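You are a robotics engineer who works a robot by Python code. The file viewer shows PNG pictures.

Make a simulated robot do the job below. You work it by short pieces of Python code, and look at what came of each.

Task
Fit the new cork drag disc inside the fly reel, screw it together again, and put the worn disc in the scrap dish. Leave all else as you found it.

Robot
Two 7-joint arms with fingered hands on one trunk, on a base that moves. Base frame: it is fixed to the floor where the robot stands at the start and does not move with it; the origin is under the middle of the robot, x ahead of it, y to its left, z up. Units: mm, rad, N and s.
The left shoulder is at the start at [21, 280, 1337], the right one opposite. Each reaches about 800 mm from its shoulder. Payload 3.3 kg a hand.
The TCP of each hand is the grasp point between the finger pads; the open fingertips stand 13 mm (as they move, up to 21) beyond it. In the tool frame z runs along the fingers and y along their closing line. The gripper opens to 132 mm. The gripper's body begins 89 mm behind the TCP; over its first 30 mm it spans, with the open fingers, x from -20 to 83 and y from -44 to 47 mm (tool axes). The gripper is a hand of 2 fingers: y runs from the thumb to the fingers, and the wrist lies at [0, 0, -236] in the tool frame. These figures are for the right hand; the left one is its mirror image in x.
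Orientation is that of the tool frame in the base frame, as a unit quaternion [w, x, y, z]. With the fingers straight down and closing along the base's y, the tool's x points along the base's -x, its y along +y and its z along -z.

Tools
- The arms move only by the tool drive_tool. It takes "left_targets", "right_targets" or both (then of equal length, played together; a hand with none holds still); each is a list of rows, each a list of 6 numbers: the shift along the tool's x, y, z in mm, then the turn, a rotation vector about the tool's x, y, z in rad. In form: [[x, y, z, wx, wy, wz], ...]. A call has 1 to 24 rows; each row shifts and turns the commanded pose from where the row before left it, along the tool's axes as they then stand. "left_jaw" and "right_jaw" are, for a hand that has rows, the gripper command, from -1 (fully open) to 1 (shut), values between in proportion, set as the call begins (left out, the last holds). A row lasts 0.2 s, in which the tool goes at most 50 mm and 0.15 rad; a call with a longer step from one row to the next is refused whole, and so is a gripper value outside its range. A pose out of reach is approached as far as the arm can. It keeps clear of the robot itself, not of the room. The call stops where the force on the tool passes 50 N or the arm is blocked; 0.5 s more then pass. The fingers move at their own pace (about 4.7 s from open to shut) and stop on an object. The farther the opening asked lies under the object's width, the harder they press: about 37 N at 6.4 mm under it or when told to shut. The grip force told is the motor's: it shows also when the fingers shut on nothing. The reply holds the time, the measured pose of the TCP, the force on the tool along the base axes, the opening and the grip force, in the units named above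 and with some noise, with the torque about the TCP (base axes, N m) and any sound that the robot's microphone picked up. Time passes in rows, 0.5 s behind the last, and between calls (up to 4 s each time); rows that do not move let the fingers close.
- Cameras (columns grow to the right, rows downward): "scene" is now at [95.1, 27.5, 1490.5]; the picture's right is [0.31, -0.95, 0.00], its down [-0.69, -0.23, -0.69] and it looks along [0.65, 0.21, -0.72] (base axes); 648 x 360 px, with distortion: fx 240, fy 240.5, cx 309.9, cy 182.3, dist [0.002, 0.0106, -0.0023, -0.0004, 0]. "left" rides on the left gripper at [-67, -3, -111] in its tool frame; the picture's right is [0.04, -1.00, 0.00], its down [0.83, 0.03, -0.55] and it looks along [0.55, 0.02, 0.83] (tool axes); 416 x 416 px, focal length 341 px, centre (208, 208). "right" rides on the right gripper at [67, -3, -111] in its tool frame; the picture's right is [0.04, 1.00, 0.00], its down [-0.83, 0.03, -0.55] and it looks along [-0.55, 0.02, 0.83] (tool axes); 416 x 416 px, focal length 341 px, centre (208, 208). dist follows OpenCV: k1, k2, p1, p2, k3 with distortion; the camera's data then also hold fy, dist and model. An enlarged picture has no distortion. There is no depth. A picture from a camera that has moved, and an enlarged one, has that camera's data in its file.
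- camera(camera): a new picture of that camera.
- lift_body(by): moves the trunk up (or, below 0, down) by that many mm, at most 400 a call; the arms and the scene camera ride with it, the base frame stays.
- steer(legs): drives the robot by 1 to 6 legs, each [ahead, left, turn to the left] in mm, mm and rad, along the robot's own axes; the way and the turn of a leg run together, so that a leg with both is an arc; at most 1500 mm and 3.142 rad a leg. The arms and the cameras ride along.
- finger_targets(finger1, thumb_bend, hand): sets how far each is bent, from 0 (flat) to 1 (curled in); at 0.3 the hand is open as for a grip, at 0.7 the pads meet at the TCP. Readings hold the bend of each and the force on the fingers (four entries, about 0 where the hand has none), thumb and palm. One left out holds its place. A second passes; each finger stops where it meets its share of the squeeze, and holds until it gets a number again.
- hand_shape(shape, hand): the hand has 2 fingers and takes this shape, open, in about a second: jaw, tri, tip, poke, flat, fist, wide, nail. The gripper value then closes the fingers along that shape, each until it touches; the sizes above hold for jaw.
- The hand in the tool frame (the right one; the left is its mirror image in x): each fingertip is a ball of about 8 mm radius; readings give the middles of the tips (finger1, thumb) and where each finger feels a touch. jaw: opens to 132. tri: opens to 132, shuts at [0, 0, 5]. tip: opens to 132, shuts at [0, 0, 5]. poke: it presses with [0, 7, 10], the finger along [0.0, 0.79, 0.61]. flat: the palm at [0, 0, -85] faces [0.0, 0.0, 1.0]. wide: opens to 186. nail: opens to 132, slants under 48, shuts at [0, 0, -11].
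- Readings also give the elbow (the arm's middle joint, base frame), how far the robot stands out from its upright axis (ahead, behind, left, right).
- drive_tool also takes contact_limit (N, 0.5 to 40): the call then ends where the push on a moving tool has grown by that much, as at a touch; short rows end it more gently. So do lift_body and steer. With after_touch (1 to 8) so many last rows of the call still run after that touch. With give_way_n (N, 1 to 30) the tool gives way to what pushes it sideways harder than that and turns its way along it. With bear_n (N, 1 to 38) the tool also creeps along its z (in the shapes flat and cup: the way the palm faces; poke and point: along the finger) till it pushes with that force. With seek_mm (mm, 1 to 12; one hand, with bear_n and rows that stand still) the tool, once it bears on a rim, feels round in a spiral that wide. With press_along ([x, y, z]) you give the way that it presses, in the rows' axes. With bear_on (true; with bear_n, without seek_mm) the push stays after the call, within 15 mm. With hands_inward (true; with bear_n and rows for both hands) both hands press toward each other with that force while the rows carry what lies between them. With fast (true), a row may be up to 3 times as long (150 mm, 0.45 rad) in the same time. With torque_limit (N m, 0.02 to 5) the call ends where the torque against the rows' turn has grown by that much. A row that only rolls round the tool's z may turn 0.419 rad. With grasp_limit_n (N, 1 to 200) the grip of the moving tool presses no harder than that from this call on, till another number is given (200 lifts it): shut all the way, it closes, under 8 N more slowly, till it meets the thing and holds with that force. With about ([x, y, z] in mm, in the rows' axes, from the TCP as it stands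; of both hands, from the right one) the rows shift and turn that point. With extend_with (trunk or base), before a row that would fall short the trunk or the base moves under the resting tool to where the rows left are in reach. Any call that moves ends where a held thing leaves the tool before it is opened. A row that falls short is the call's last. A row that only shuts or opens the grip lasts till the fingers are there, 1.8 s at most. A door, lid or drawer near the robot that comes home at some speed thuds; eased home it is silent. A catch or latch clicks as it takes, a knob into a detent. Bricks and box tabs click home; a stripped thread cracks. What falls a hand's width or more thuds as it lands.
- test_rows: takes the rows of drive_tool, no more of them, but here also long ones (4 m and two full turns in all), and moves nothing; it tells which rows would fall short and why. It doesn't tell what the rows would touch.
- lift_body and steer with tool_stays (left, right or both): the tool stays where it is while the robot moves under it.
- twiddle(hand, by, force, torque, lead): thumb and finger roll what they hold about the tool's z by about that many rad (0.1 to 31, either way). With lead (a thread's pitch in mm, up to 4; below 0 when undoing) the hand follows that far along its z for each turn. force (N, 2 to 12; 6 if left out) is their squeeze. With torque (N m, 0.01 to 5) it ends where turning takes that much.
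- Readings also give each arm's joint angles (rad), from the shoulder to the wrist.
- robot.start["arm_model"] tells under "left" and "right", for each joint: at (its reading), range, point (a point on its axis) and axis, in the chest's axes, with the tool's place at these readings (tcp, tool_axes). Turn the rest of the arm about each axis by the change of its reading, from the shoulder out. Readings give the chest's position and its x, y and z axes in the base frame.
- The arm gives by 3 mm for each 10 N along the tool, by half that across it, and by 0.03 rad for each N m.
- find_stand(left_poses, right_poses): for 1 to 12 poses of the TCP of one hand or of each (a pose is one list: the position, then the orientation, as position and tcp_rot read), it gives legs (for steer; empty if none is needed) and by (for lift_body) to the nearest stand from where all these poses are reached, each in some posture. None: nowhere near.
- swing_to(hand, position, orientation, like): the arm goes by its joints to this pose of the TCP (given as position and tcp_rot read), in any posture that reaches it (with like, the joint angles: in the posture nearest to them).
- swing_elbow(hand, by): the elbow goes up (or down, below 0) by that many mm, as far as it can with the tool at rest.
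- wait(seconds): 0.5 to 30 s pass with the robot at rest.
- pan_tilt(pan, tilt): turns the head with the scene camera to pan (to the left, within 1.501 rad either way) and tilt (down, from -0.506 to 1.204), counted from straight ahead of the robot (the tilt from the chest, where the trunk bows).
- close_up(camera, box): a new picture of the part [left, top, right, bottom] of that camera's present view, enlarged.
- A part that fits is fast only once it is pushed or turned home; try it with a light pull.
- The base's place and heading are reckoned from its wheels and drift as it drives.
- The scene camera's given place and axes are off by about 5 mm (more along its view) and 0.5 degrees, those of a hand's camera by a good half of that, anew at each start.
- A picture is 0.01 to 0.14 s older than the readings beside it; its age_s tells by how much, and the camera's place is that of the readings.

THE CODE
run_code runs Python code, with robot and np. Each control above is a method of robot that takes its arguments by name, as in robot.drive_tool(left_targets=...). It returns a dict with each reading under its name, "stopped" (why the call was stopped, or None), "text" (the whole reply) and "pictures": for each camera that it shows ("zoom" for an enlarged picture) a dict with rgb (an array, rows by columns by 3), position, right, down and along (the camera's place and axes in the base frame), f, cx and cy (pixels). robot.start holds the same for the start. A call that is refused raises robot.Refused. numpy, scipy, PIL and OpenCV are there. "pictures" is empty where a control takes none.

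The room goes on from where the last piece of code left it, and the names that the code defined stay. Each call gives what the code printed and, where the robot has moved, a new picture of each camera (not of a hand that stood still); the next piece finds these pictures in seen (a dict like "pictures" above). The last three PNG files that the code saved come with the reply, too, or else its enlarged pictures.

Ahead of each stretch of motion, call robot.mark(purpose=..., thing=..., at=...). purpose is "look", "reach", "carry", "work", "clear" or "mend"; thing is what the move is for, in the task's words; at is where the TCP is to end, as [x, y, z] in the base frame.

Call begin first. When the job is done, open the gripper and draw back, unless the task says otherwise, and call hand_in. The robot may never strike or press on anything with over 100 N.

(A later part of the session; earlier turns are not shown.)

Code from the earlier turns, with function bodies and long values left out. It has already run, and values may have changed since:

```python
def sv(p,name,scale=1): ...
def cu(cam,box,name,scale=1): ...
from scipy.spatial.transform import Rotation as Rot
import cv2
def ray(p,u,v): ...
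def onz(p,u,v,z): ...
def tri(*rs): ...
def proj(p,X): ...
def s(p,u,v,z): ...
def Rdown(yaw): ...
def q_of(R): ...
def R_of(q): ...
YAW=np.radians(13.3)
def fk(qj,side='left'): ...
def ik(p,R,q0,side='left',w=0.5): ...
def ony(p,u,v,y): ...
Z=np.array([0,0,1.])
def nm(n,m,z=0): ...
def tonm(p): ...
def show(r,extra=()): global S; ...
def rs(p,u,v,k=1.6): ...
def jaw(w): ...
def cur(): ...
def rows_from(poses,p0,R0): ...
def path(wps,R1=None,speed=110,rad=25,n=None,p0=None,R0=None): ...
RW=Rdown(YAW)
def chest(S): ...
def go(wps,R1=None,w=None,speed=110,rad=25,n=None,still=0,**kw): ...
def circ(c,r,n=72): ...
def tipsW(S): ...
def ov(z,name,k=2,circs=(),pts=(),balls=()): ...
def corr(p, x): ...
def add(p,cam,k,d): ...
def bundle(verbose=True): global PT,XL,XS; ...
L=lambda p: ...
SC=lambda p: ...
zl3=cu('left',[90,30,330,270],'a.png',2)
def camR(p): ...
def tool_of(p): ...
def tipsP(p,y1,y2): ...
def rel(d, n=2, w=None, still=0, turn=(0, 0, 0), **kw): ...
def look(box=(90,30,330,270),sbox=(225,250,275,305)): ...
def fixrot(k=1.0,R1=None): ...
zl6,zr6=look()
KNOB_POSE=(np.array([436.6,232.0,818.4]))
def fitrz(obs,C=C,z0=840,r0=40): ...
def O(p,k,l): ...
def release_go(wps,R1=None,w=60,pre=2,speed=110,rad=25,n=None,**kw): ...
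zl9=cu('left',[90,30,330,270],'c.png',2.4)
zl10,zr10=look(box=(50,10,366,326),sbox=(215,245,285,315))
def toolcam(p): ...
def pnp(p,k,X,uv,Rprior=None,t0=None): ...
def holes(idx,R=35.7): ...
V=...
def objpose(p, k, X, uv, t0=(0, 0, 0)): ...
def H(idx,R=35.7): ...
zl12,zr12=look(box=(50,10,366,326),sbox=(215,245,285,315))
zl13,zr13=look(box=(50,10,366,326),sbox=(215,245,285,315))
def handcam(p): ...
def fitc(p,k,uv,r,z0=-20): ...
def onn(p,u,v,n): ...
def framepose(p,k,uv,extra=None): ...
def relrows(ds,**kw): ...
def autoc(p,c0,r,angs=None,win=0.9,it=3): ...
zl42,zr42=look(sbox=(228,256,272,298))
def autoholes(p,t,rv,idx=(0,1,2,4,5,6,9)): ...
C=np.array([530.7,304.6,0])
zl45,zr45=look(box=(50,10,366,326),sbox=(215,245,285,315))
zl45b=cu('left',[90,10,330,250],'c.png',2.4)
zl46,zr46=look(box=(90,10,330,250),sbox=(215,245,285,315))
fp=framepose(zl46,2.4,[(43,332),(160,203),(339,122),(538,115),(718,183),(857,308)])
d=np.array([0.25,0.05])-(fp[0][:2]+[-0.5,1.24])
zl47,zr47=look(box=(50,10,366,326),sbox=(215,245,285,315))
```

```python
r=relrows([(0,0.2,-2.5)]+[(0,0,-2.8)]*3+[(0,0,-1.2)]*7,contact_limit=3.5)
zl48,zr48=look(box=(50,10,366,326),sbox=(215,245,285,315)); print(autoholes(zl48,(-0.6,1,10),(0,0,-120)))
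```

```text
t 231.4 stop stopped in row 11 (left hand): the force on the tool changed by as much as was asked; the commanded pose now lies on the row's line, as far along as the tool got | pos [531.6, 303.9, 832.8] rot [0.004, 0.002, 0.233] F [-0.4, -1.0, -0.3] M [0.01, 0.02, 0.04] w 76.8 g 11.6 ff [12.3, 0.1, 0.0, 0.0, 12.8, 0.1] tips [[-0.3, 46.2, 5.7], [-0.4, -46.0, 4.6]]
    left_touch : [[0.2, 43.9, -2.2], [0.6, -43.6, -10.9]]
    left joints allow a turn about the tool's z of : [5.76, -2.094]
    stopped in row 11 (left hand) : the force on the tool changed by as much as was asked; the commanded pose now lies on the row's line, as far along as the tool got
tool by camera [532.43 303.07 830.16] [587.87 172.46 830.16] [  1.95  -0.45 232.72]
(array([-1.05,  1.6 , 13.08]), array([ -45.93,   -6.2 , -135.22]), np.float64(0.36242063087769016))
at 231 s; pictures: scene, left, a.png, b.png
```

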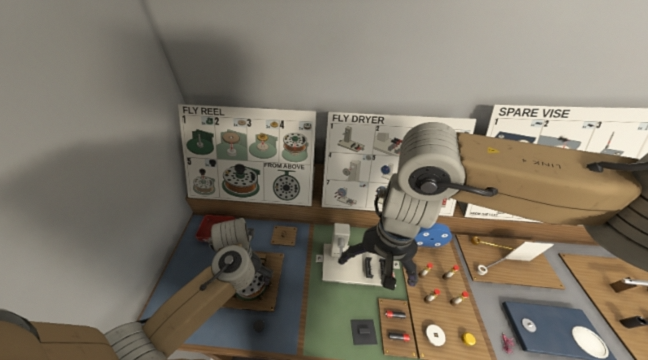

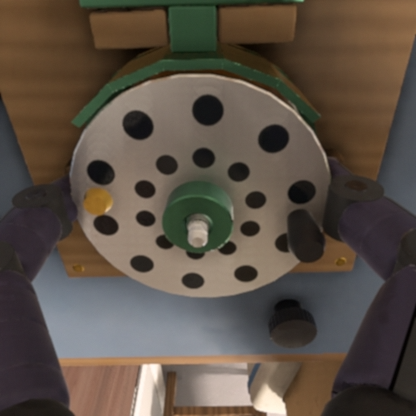

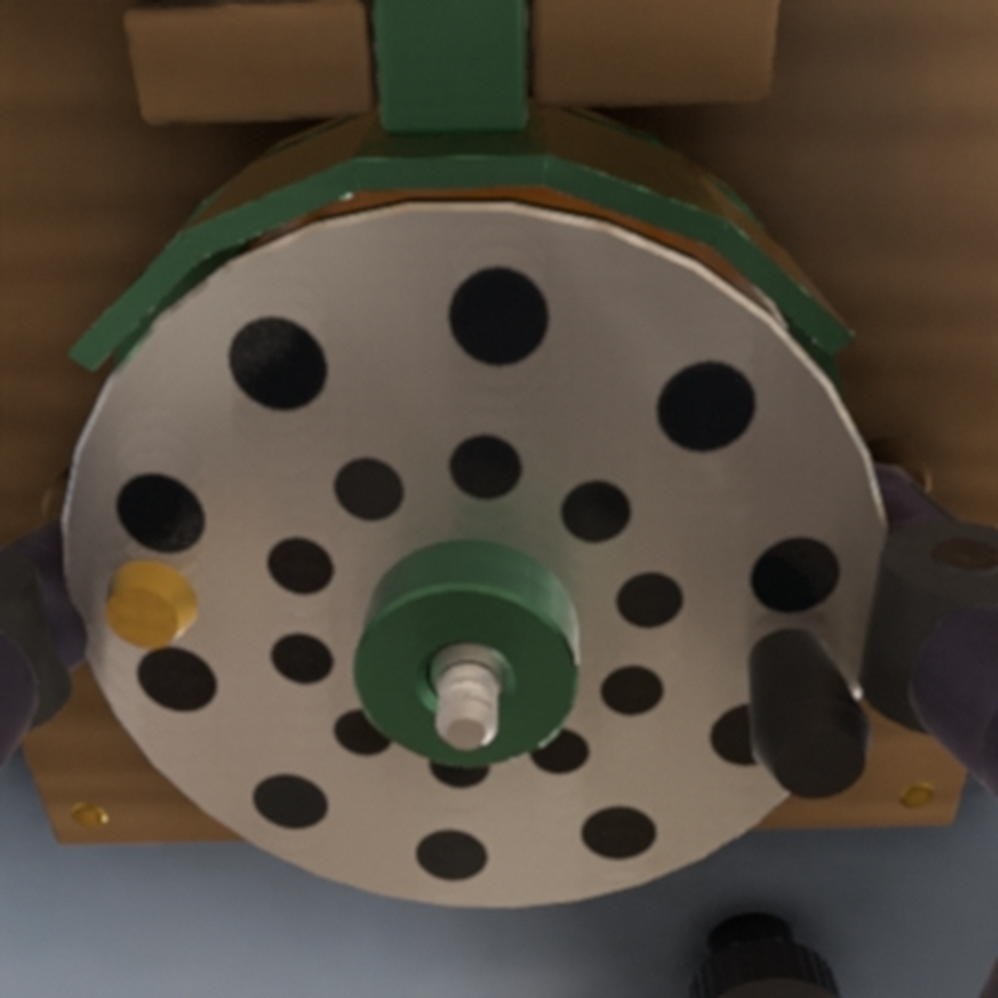

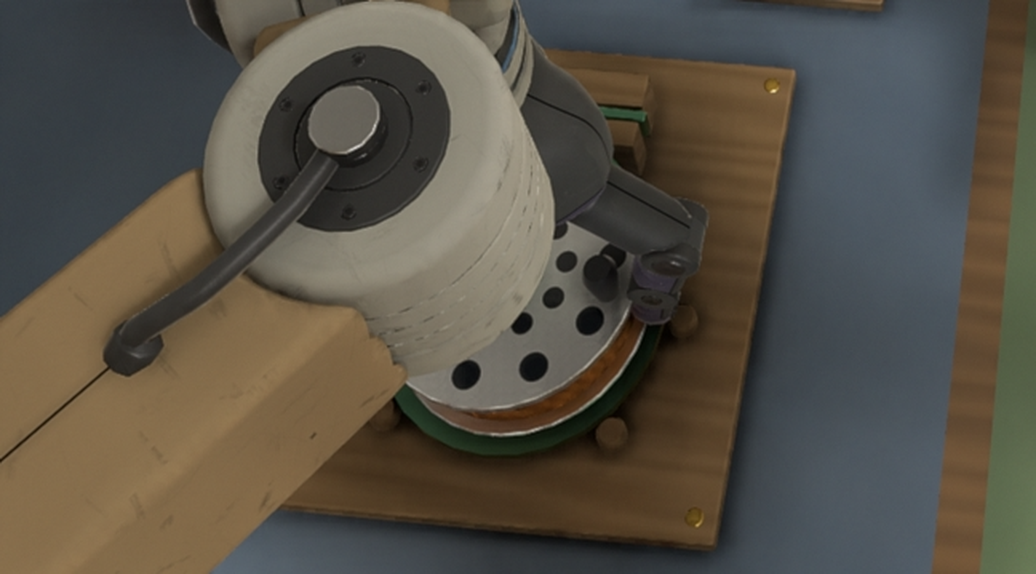

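```python
robot.mark(purpose='clear',thing='spool',at=list(C+866*Z))
r=relrows([(0,0,0),(0,0,1),(0,0,1.5),(0,0,4),(0,0,12),(0,0,16)],left_jaw=jaw(104))
zl49=cu('left',[50,10,366,326],'c.png',2.4); print(tool_of(zl49)[0]); 
K=np.r_[KNOB_POSE[:2],0]
robot.mark(purpose='reach',thing='knob',at=list(KNOB_POSE))
p,_=cur()
r=go([np.r_[p[:2],894],K+886*Z,K+826*Z],RW,w=40,rad=[10,25],n=10)
zl50,zr50=look(sbox=(215,245,285,335))
```

```text
t 234.1 stop None | pos [531.8, 303.6, 866.5] rot [0.004, 0.0, 0.233] F [-0.3, -0.1, 0.7] M [-0.01, 0.01, -0.02] w 102.8 g 0.0 ff [0.0, 0.0, 0.0, 0.0, 0.0, 0.0] tips [[0.7, 59.5, 4.8], [0.5, -61.2, 4.4]]
    left joints allow a turn about the tool's z of : [5.236, -1.92]
[531.96 304.45 866.42]
t 236.5 stop None | pos [435.6, 230.7, 826.1] rot [-0.004, 0.004, 0.233] F [0.0, 0.7, -0.4] M [0.02, -0.01, -0.01] w 39.2 g 0.0 ff [0.0, 0.1, 0.0, 0.1, 0.1, 0.1] tips [[-0.5, 28.1, 5.4], [0.1, -28.8, 5.1]]
    left_joint angles : [-0.176, 0.218, -0.759, 1.878, 0.951, -1.616, 1.635]
    left joints allow a turn about the tool's z of : [6.109, -1.571]
tool by camera [436.04 232.01 823.94] [477.72 125.48 823.94] [ -4.38   4.86 233.96]
at 237 s; pictures: scene, left, c.png, a.png, b.png
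```

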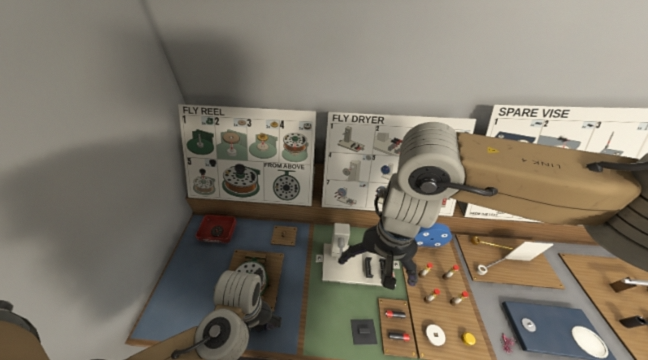

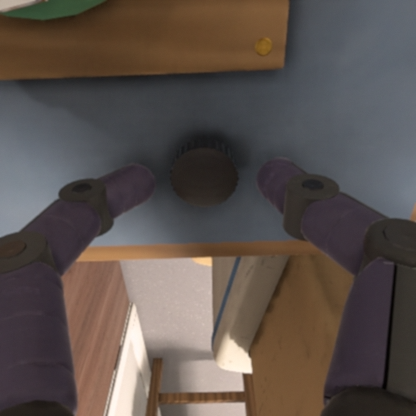

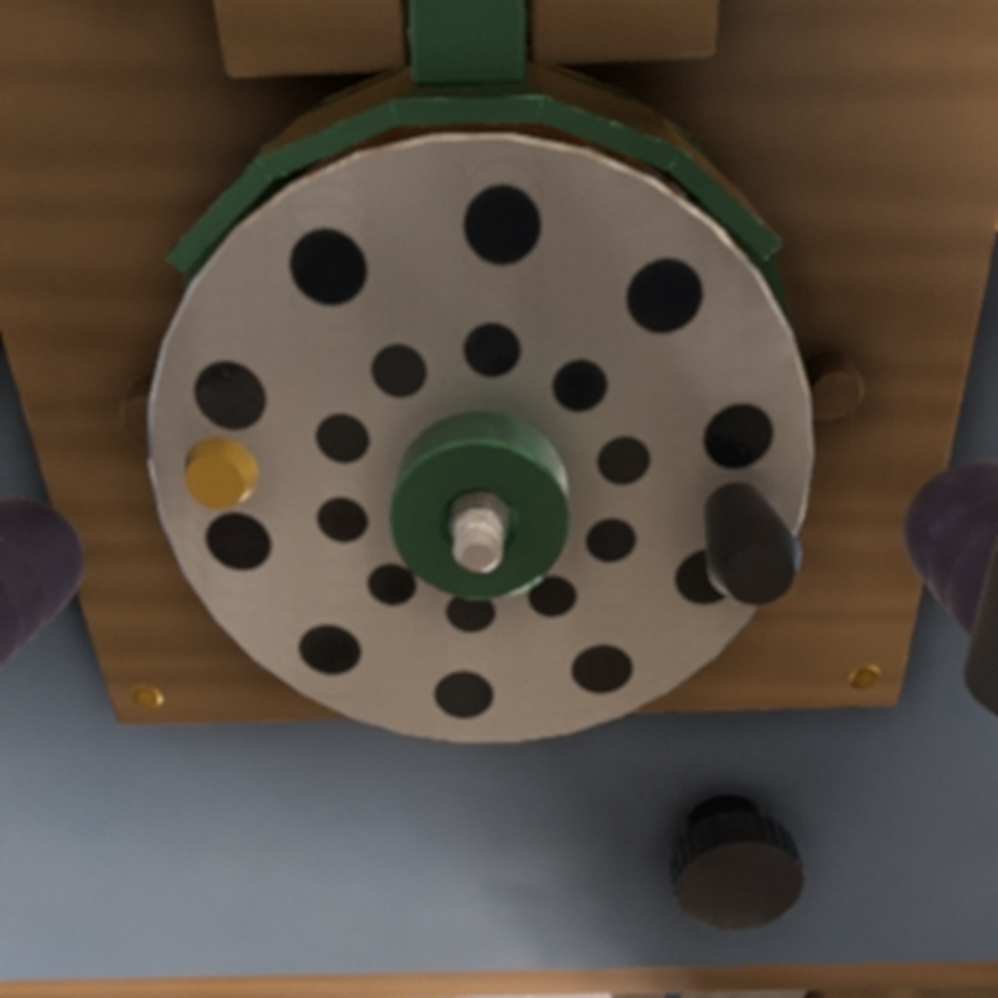

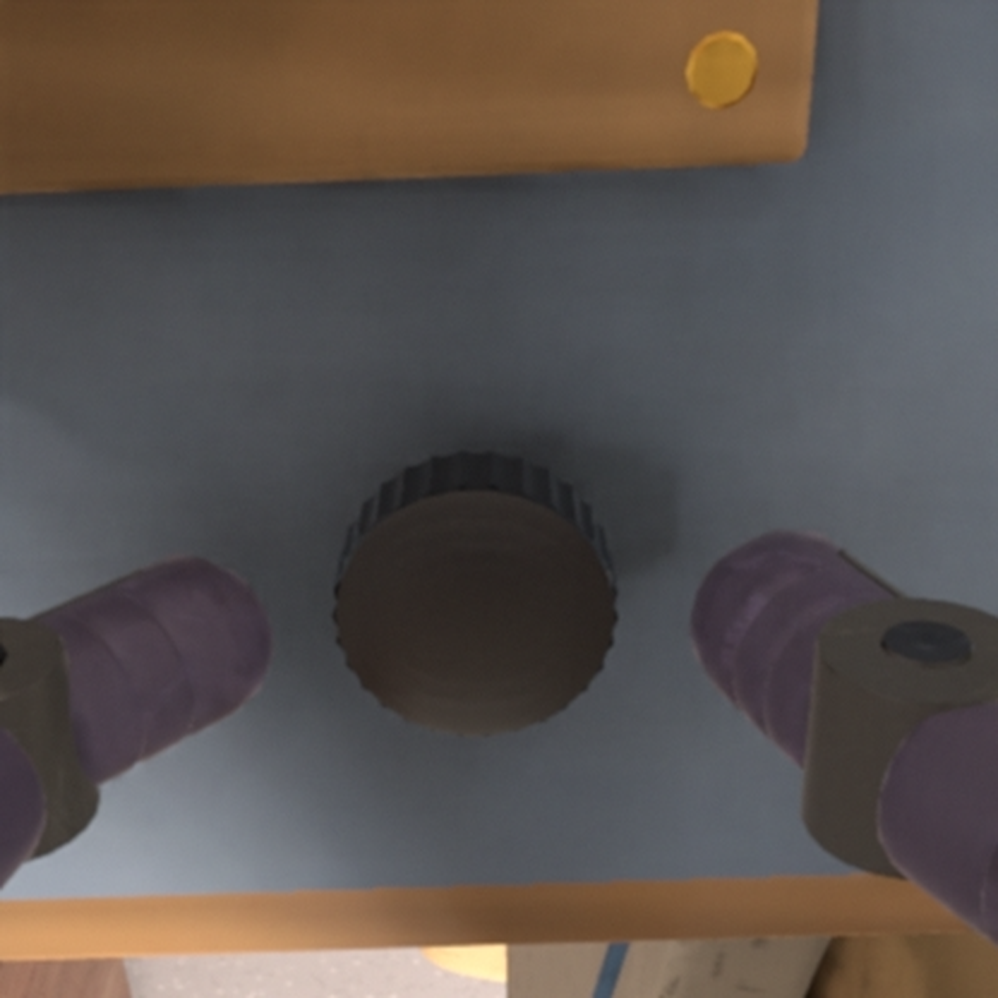

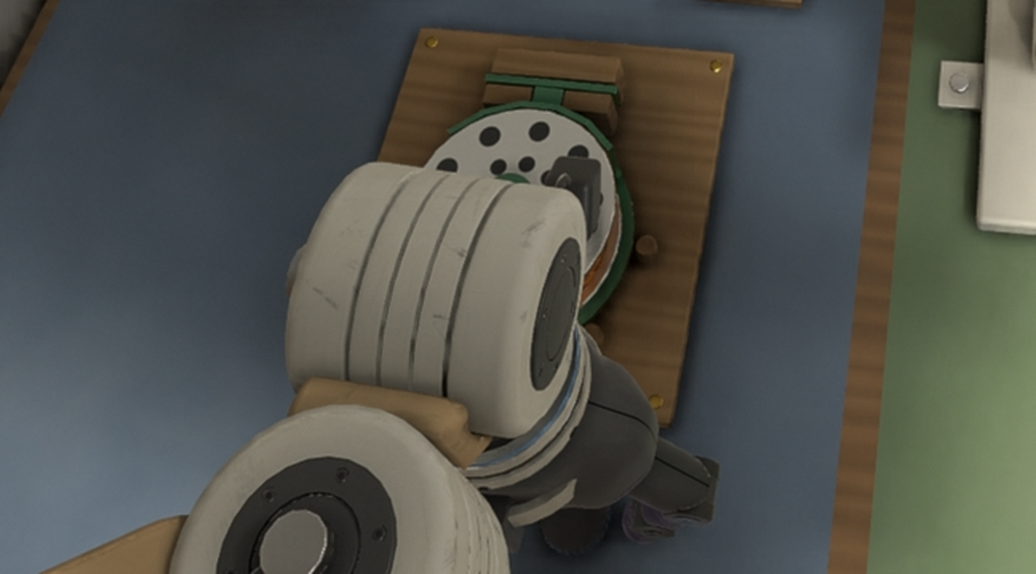

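```python
k50=[(472,489),(400,509),(352,555),(336,612),(355,675),(410,719),(485,733),(555,710),(600,665),(615,605),(595,548),(545,505)]
k9=[(472,530),(400,548),(347,598),(330,655),(350,720),(405,767),(485,783),(560,757),(605,712),(620,650),(598,588),(545,545)]
for r_ in (13,13.2): print(r_,fitc(zl50,2.4,k50,r_,-5),fitc(zl9,2.4,k9,r_,0))
print('spool',autoholes(zl49,(-0.3,0.9,-21.5),(0,0,-140),idx=(0,1,4,5,6,9)))
a,b=fitc(zl50,2.4,k50,13,-5)[0],fitc(zl9,2.4,k9,13,0)[0]
d=a-b; print(d)
r=rel((d[0]-0.3,a[1]+0.2,d[2]-0.5),n=2,w=34)
r=show(robot.drive_tool(left_targets=[[0.]*6]*3,left_jaw=1.0,grasp_limit_n=8))
zl51,zr51=look(sbox=(215,245,285,335))
```

```text
13 (array([ 2.27, -0.25, -3.64]), np.float64(0.1778443765487161)) (array([ 1.75, -0.26,  3.95]), np.float64(0.15672437634740533))
13.2 (array([ 1.29, -0.18, -5.45]), np.float64(0.18058045700191094)) (array([ 0.77, -0.2 ,  2.26]), np.float64(0.15913552410941278))
spool (array([ -0.87,   0.95, -21.63]), array([  -7.98,   -1.01, -130.98]), np.float64(0.10207780303756742))
[ 0.52  0.01 -7.59]
t 237.5 stop None | pos [433.9, 232.1, 817.9] rot [-0.004, 0.004, 0.233] F [-0.1, -0.5, 0.4] M [0.01, 0.01, 0.01] w 35.0 g 0.0 ff [0.0, 0.0, 0.0, 0.1, 0.0, 0.0] tips [[-0.4, 24.5, 5.4], [-0.1, -25.3, 3.9]]
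    left joints allow a turn about the tool's z of : [6.283, -1.745]
t 239.1 stop None | pos [433.9, 232.1, 817.9] rot [-0.004, 0.002, 0.233] F [0.6, -0.5, -0.6] M [-0.03, 0.02, 0.02] w 23.2 g 8.7 ff [6.7, 0.0, 0.0, 0.1, 6.7, 0.0] tips [[-0.4, 19.9, 4.3], [0.0, -20.1, 3.4]]
    left_mean force : [0.01, -0.14, 0.09]
    left_touch : [[-0.4, 13.4, 4.7], [-0.2, -12.8, 4.2]]
    right_mean force : [0.12, -0.13, 0.08]
    left joints allow a turn about the tool's z of : [6.283, -1.745]
tool by camera [435.14 233.22 818.21] [477.12 126.86 818.21] [ -5.35   2.86 231.13]
at 239 s; pictures: scene, left, a.png, b.png
```

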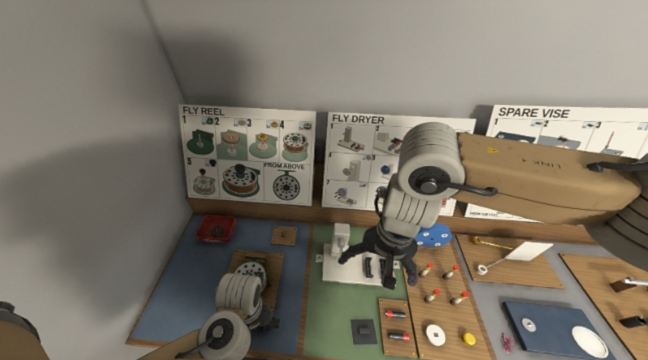

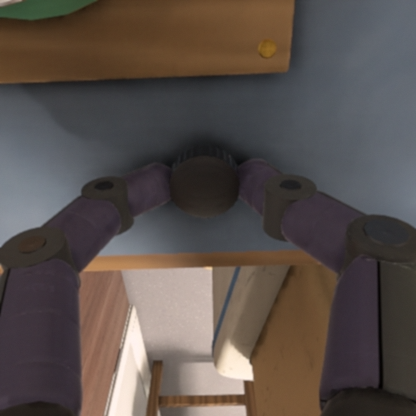

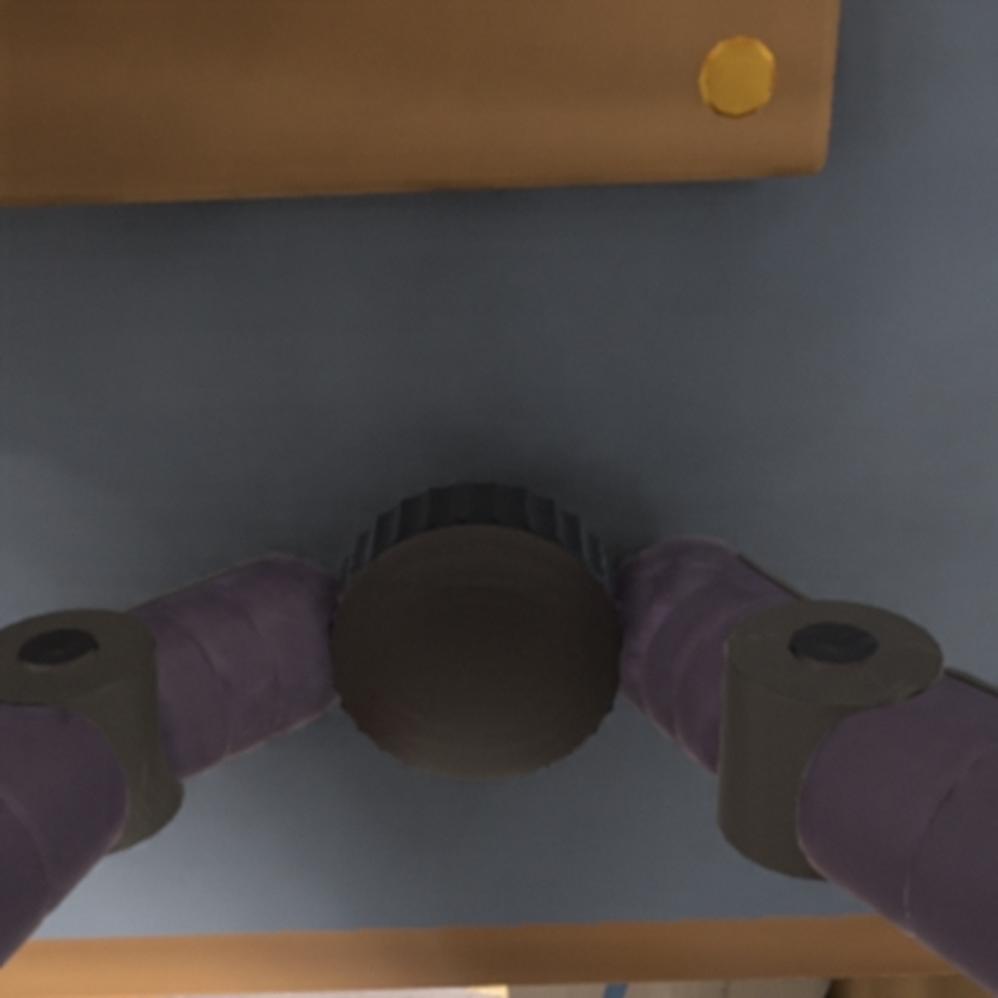

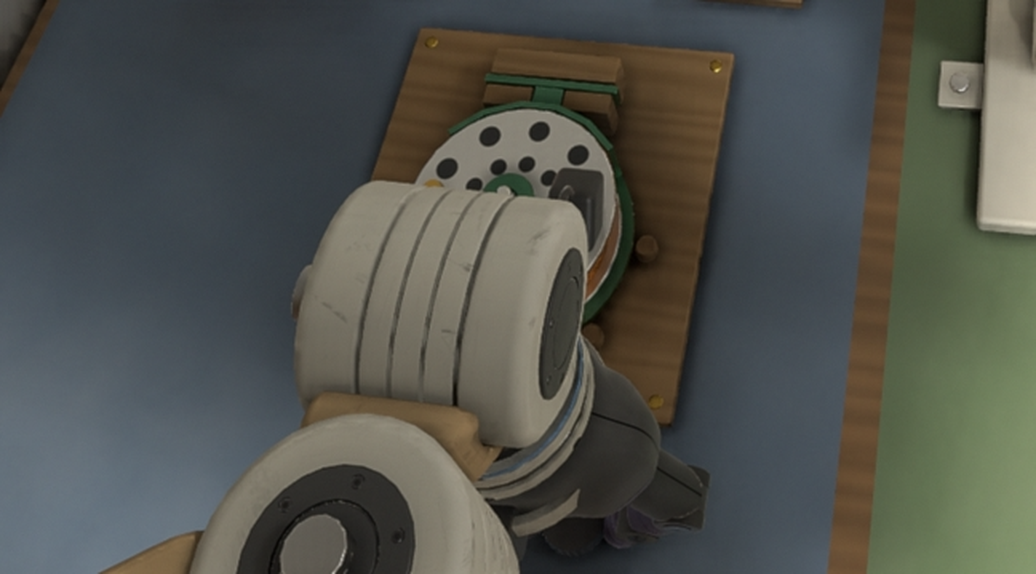

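```python
RK=Rdown(YAW+1.25)
C=np.array([530.7,304.7,0])
T=C-RK.apply([-0.6,-0.3,0])
robot.mark(purpose='carry',thing='knob (onto the spindle)',at=list(T+879*Z))
p,_=cur()
r=go([np.r_[p[:2],900],T+898*Z,T+886*Z],RK,rad=[25,6],n=15)
zl52,zr52=look(box=(70,10,346,286))
```

```text
t 242.6 stop None | pos [532.9, 304.1, 888.2] rot [0.004, -0.004, 1.485] F [0.1, -0.4, 0.2] M [0.01, -0.01, -0.03] w 23.2 g 7.8 ff [6.7, 0.0, 0.1, 0.1, 6.7, 0.1] tips [[-0.4, 19.9, 4.3], [0.0, -20.1, 3.4]]
    left_touch : [[-0.4, 13.0, 5.4], [-0.3, -12.8, 4.4]]
    left_joint angles : [0.127, 0.332, -0.653, 1.834, 1.136, -1.941, 2.594]
    left joints allow a turn about the tool's z of : [6.283, -0.524]
tool by camera [532.33 305.35 886.32] [588.3  174.69 886.32] [   3.49   -5.43 1483.29]
at 243 s; pictures: scene, left, a.png, b.png
```

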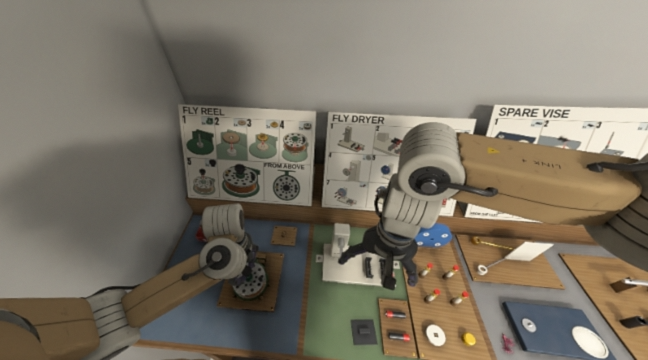

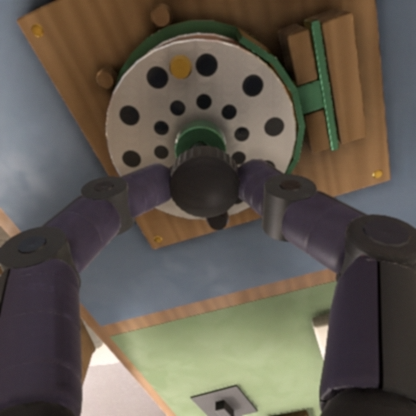

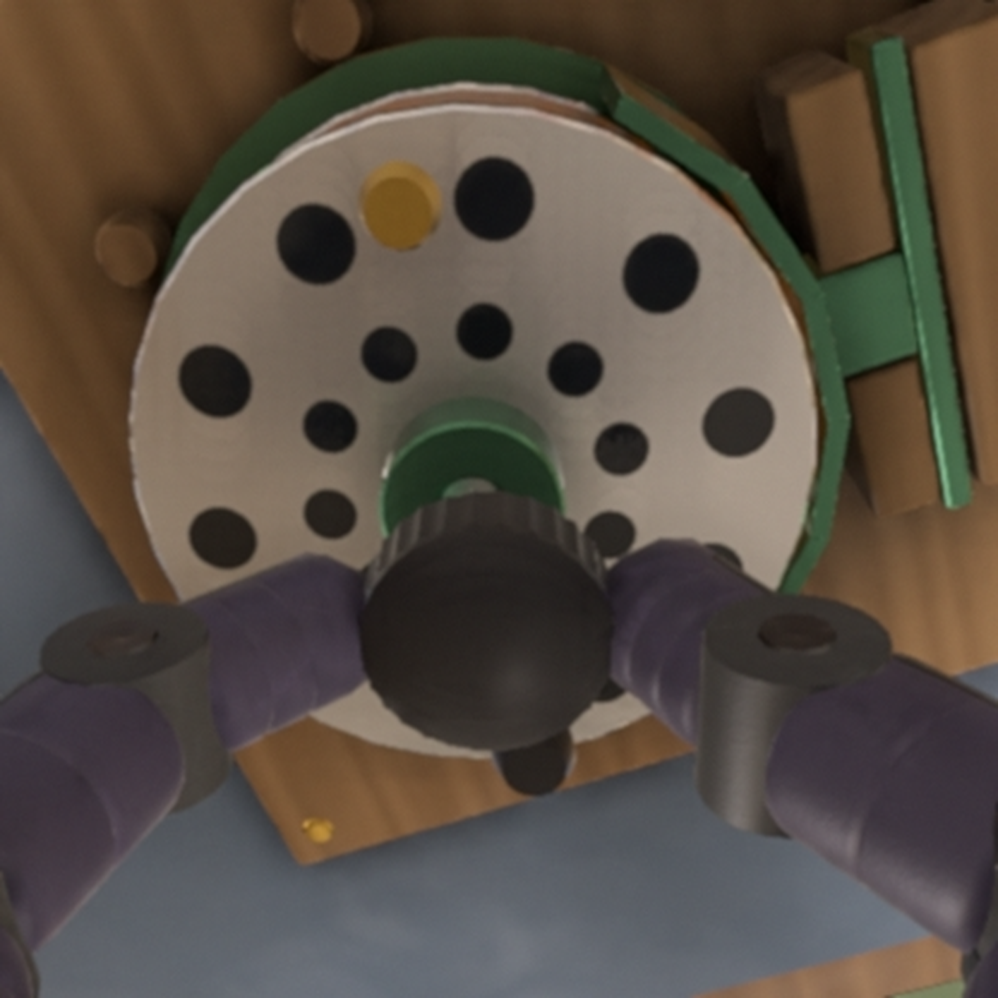

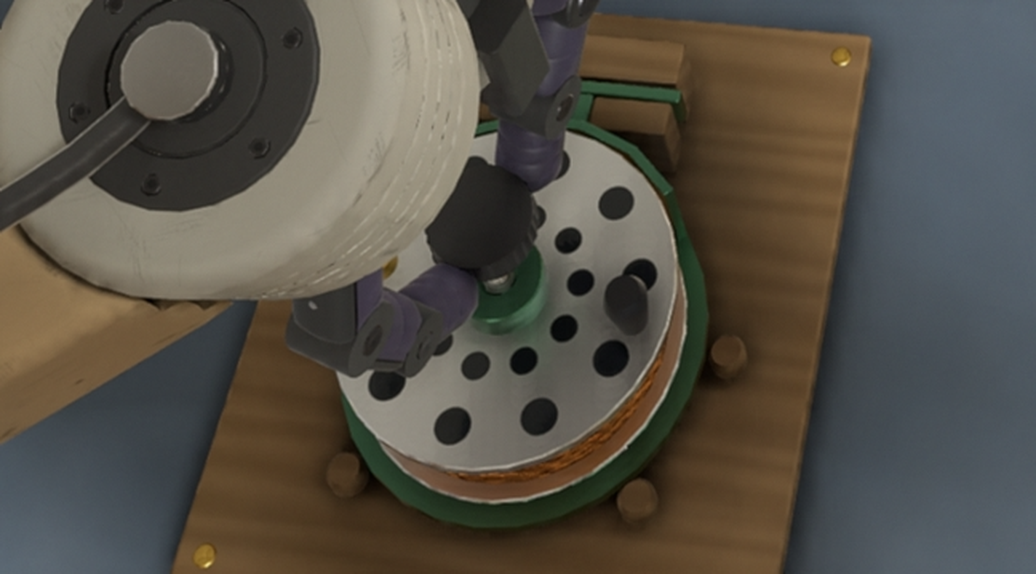

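```python
def objpose2(p,idx,uv,yaw0):
    X=Rot.from_euler('z',yaw0).apply(H(idx)); return objpose(p,2.4,X,uv,(0,0,-40))
o52=objpose2(zl52,[0,1,2,3,4,5],[(739,422),(661,273),(494,198),(316,243),(215,381),(222,537)],-1.38); print('now',o52)
o6=objpose2(zl6,V[4][1],V[4][2],-1.42); print('came off',o6)
k51=[(475,524),(400,543),(349,592),(332,648),(352,713),(405,761),(485,777),(560,752),(606,706),(621,645),(599,582),(545,539)]
k6=[(468,527),(395,546),(345,595),(327,652),(347,717),(402,764),(482,780),(556,754),(600,709),(615,647),(593,585),(540,542)]
print('knob now',fitc(zl51,2.4,k51,13.3,0),'then',fitc(zl6,2.4,k6,13.3,0))
print('spindle vs spool centre',onz(handcam(zl49),478/2.4,555/2.4,-4), onz(handcam(zl10),473/2.4,551/2.4,-3.4))
```

```text
now (array([  1.27,   1.73, -41.62]), array([-6.64,  1.21, -5.02]), np.float64(0.3347618320427534))
came off (array([  1.24,  -0.25, -38.24]), array([ 6.83, -8.98, -5.11]), np.float64(0.32041194209610996))
knob now (array([ 0.5 , -0.31,  0.75]), np.float64(0.15062457890749847)) then (array([0.19, 0.2 , 0.7 ]), np.float64(0.1799730143669951))
spindle vs spool centre [-1.07  1.12 -4.  ] [-0.13  1.68 -3.4 ]
at 243 s; pictures: none, as the robot has not moved
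```

```python
tw=RK.inv().apply([-0.004,0.004,0])/2
r=show(robot.drive_tool(left_targets=[[-0.3,1.1,2.2,*map(float,tw)],[-0.2,1.0,2.2,*map(float,tw)]],contact_limit=2))
zl53,zr53=look(box=(70,10,346,286))
def spool_in_hand(p,t,yaw0,idx):
    q=handcam(p); g=p['rgb'].astype(float).mean(2); X=Rot.from_euler('z',yaw0).apply(H(idx)); uv=proj(q,X+t); out=[]
    yy,xx=np.mgrid[:g.shape[0],:g.shape[1]]
    for u,v in uv:
        d=np.hypot(xx+.5-u,yy+.5-v); th=(np.median(g[d<6])*0.6+0.4*np.percentile(g[(d>22)&(d<28)],70))
        m=((g<th)&(d<30)&(p['rgb'][...,0].astype(int)-p['rgb'][...,2]<40)).astype(np.uint8); m=cv2.morphologyEx(m,cv2.MORPH_OPEN,np.ones((3,3),np.uint8)); n_,lab=cv2.connectedComponents(m); mm=lab==lab[int(v),int(u)]
        out.append((xx[mm].mean()+.5,yy[mm].mean()+.5))
    return objpose(p,2.4,X,np.array(out)*2.4,t)
print(spool_in_hand(zl53,(0.7,-0.3,-37),-1.385,[0,1,2,3,4,5]))
```

```text
t 243.5 stop None | pos [529.4, 306.0, 882.6] rot [0.002, 0.009, 1.484] F [-0.3, -0.1, -0.6] M [0.03, 0.01, 0.0] w 23.2 g 7.4 ff [6.7, 0.0, 0.1, 0.1, 6.7, 0.0] tips [[-0.4, 19.9, 4.3], [0.0, -20.1, 3.4]]
    left_touch : [[0.4, 12.9, 5.9], [0.3, -12.7, 3.6]]
    left joints allow a turn about the tool's z of : [6.109, -0.524]
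tool by camera [530.21 306.78 881.53] [586.57 176.57 881.53] [  -1.02    8.34 1480.42]
(array([  0.31,  -0.2 , -37.05]), array([-10.05, -23.94,   0.62]), np.float64(0.5598650275253644))
at 243 s; pictures: scene, left, a.png, b.png
```

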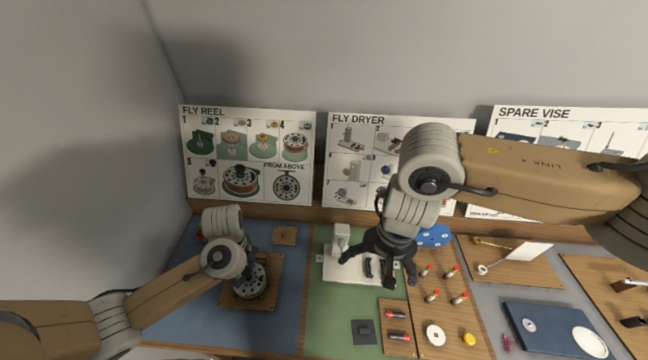

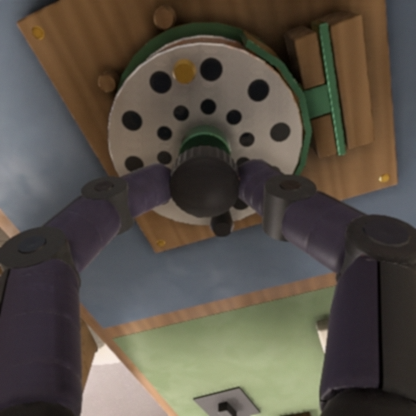

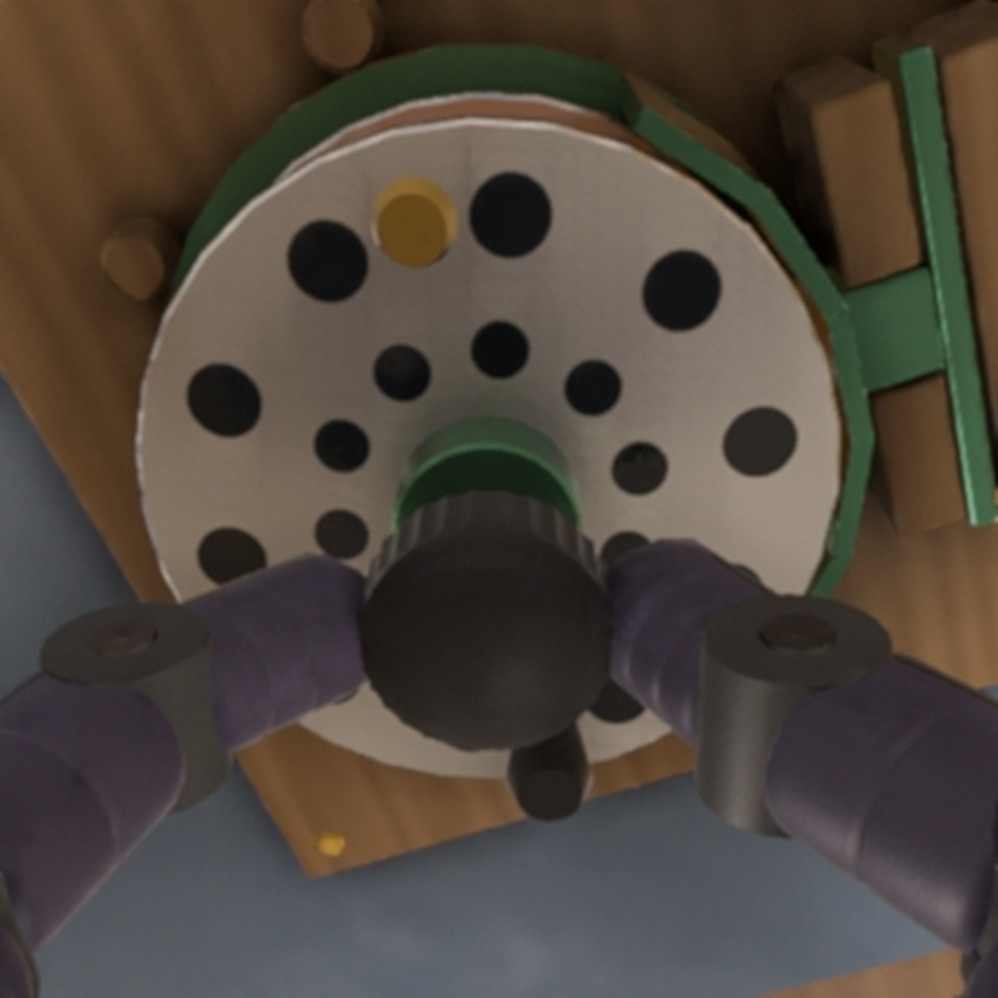

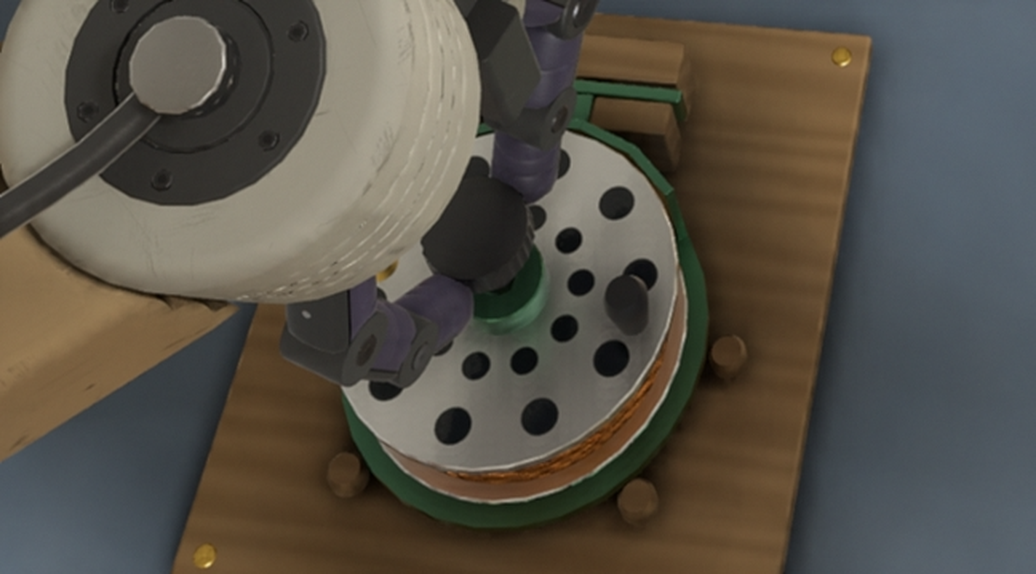

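```python
def tilt(): return R_of(S['left_tcp_rot']).apply([0,0,1])[:2]*1000
o=spool_in_hand(zl53,(0.7,-0.3,-37),-1.385,[0,1,2,3,4]); print(o,tilt(),tool_of(zl53)[1].apply([0,0,1])[:2]*1000)
dx=float(np.clip(o[0][0]-0.6,-1,1)); dy=float(np.clip(o[0][1]+0.3,-1,1)); print(dx,dy)
r=show(robot.drive_tool(left_targets=[[-dx,dy,0.6,0,0,0]]+[[0,0,0.8,0,0,0]]*9,contact_limit=2.5))
zl54,zr54=look(box=(70,10,346,286)); print(spool_in_hand(zl54,(0.7,-0.3,-34),-1.385,[0,1,2,3,4]),tilt())
```

```text
(array([  0.23,  -0.26, -36.89]), array([-10.99,  -7.06,   2.97]), np.float64(0.15307626367864785)) [-7.25 -3.93] [-4.98 -5.81]
-0.37216368633684305 0.04245796967733484
t 245.9 stop stopped in row 10 (left hand): the force on the tool changed by as much as was asked; the commanded pose now lies on the row's line, as far along as the tool got | pos [530.2, 304.3, 878.4] rot [0.002, 0.009, 1.482] F [0.1, -1.1, 0.3] M [-0.02, 0.04, 0.04] w 23.3 g 8.0 ff [7.3, 0.0, 0.0, 0.0, 7.3, 0.0] tips [[-0.4, 19.9, 4.3], [-0.1, -19.9, 3.9]]
    left_touch : [[0.6, 13.5, 5.4], [0.7, -13.4, 3.9]]
    left joints allow a turn about the tool's z of : [6.109, -0.524]
    stopped in row 10 (left hand) : the force on the tool changed by as much as was asked; the commanded pose now lies on the row's line, as far along as the tool got
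tool by camera [531.22 304.96 877.07] [587.13 174.58 877.07] [  -0.54    7.47 1481.49]
(array([  1.07,  -0.34, -32.71]), array([-9.36, -4.02,  3.36]), np.float64(0.13453094986368874)) [-7.25 -3.92]
at 246 s; pictures: scene, left, a.png, b.png
```

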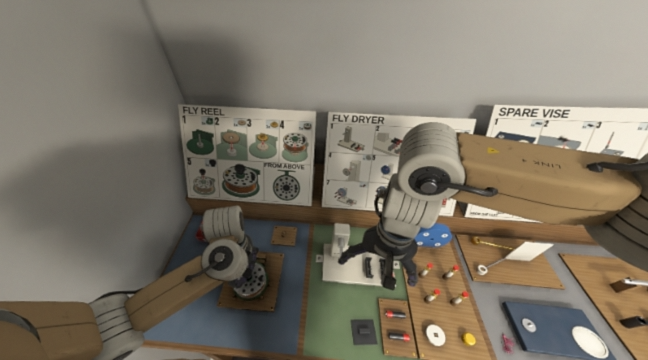

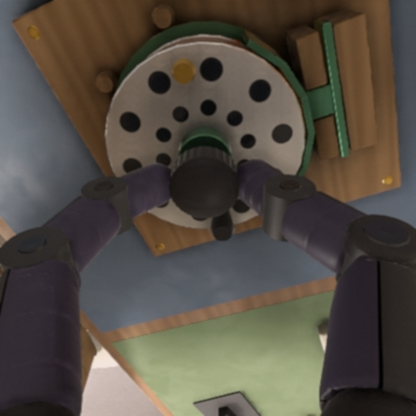

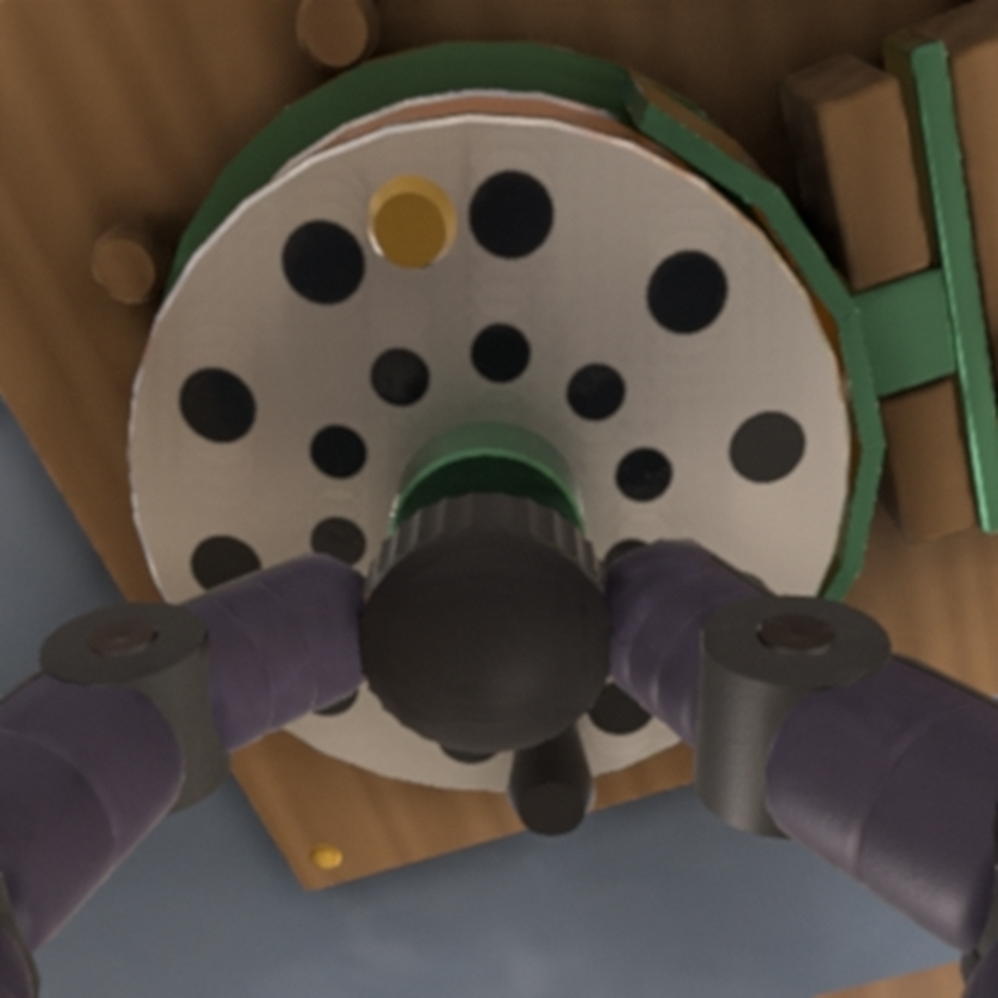

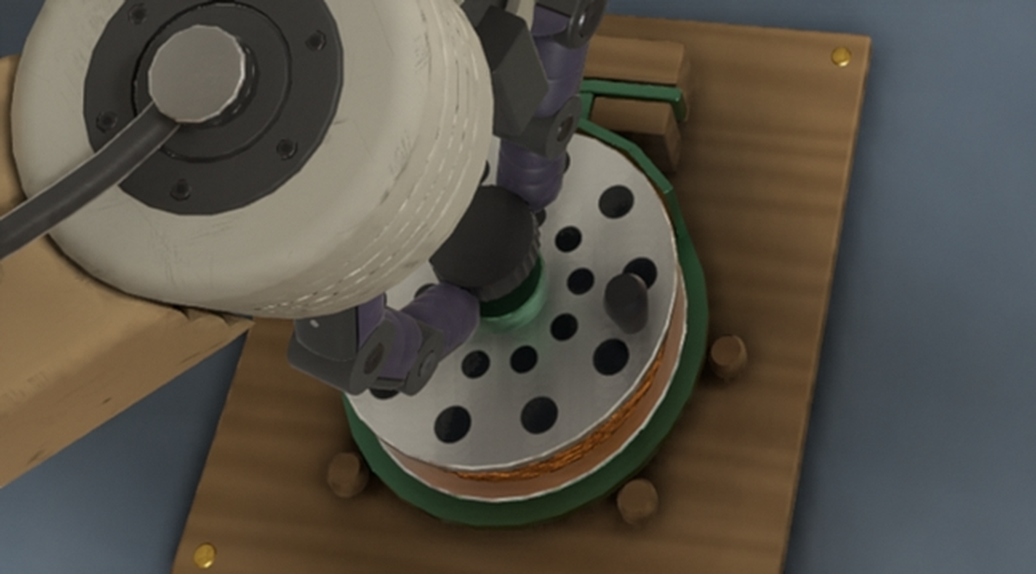

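```python
k3=[(471,509),(400,528),(349,574),(333,630),(352,694),(406,741),(484,757),(555,732),(601,687),(616,626),(595,567),(543,523)]
print('start: knob top over spool top',fitc(zl3,2.4,k3,13.3,0)[0][2]+33.74)
rows=[[0,0,0.06,0,0,0.35]]*15
t=robot.test_rows(left_targets=rows)['text']; print(t); assert 'fall short' not in t
robot.mark(purpose='work',thing='knob (screw the reel together)',at=list(C+873.5*Z))
r=show(robot.drive_tool(left_targets=rows,bear_n=3,torque_limit=0.12),extra=('left_joint angles',))
zl55,zr55=look(box=(70,10,346,286)); print(tilt())
```

```text
start: knob top over spool top 30.739093287866172
every row is in reach
left fingertips at the last pose, as now bent (base frame): [[519.0, 289.0, 871.0], [541.0, 320.0, 872.0]]
t 249.5 stop None | pos [530.0, 303.5, 876.2] rot [0.003, 0.003, 2.509] F [2.1, -1.1, 1.4] M [0.0, -0.06, 0.01] w 23.2 g 7.6 ff [7.2, 0.0, 0.1, 0.0, 7.9, 0.0] tips [[-0.4, 19.9, 4.3], [-0.2, -18.2, 5.0]]
    left_touch : [[0.1, 13.2, 4.6], [0.0, -13.5, 5.1]]
    left_joint angles : [-0.047, -0.14, 0.195, 1.868, -0.531, -1.827, -1.89]
    left joints allow a turn about the tool's z of : [0.698, -5.76]
tool by camera [529.56 303.69 876.18] [585.23 173.72 876.18] [   4.26   -1.02 2509.74]
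[-2.52 -1.28]
at 249 s; pictures: scene, left, a.png, b.png
```

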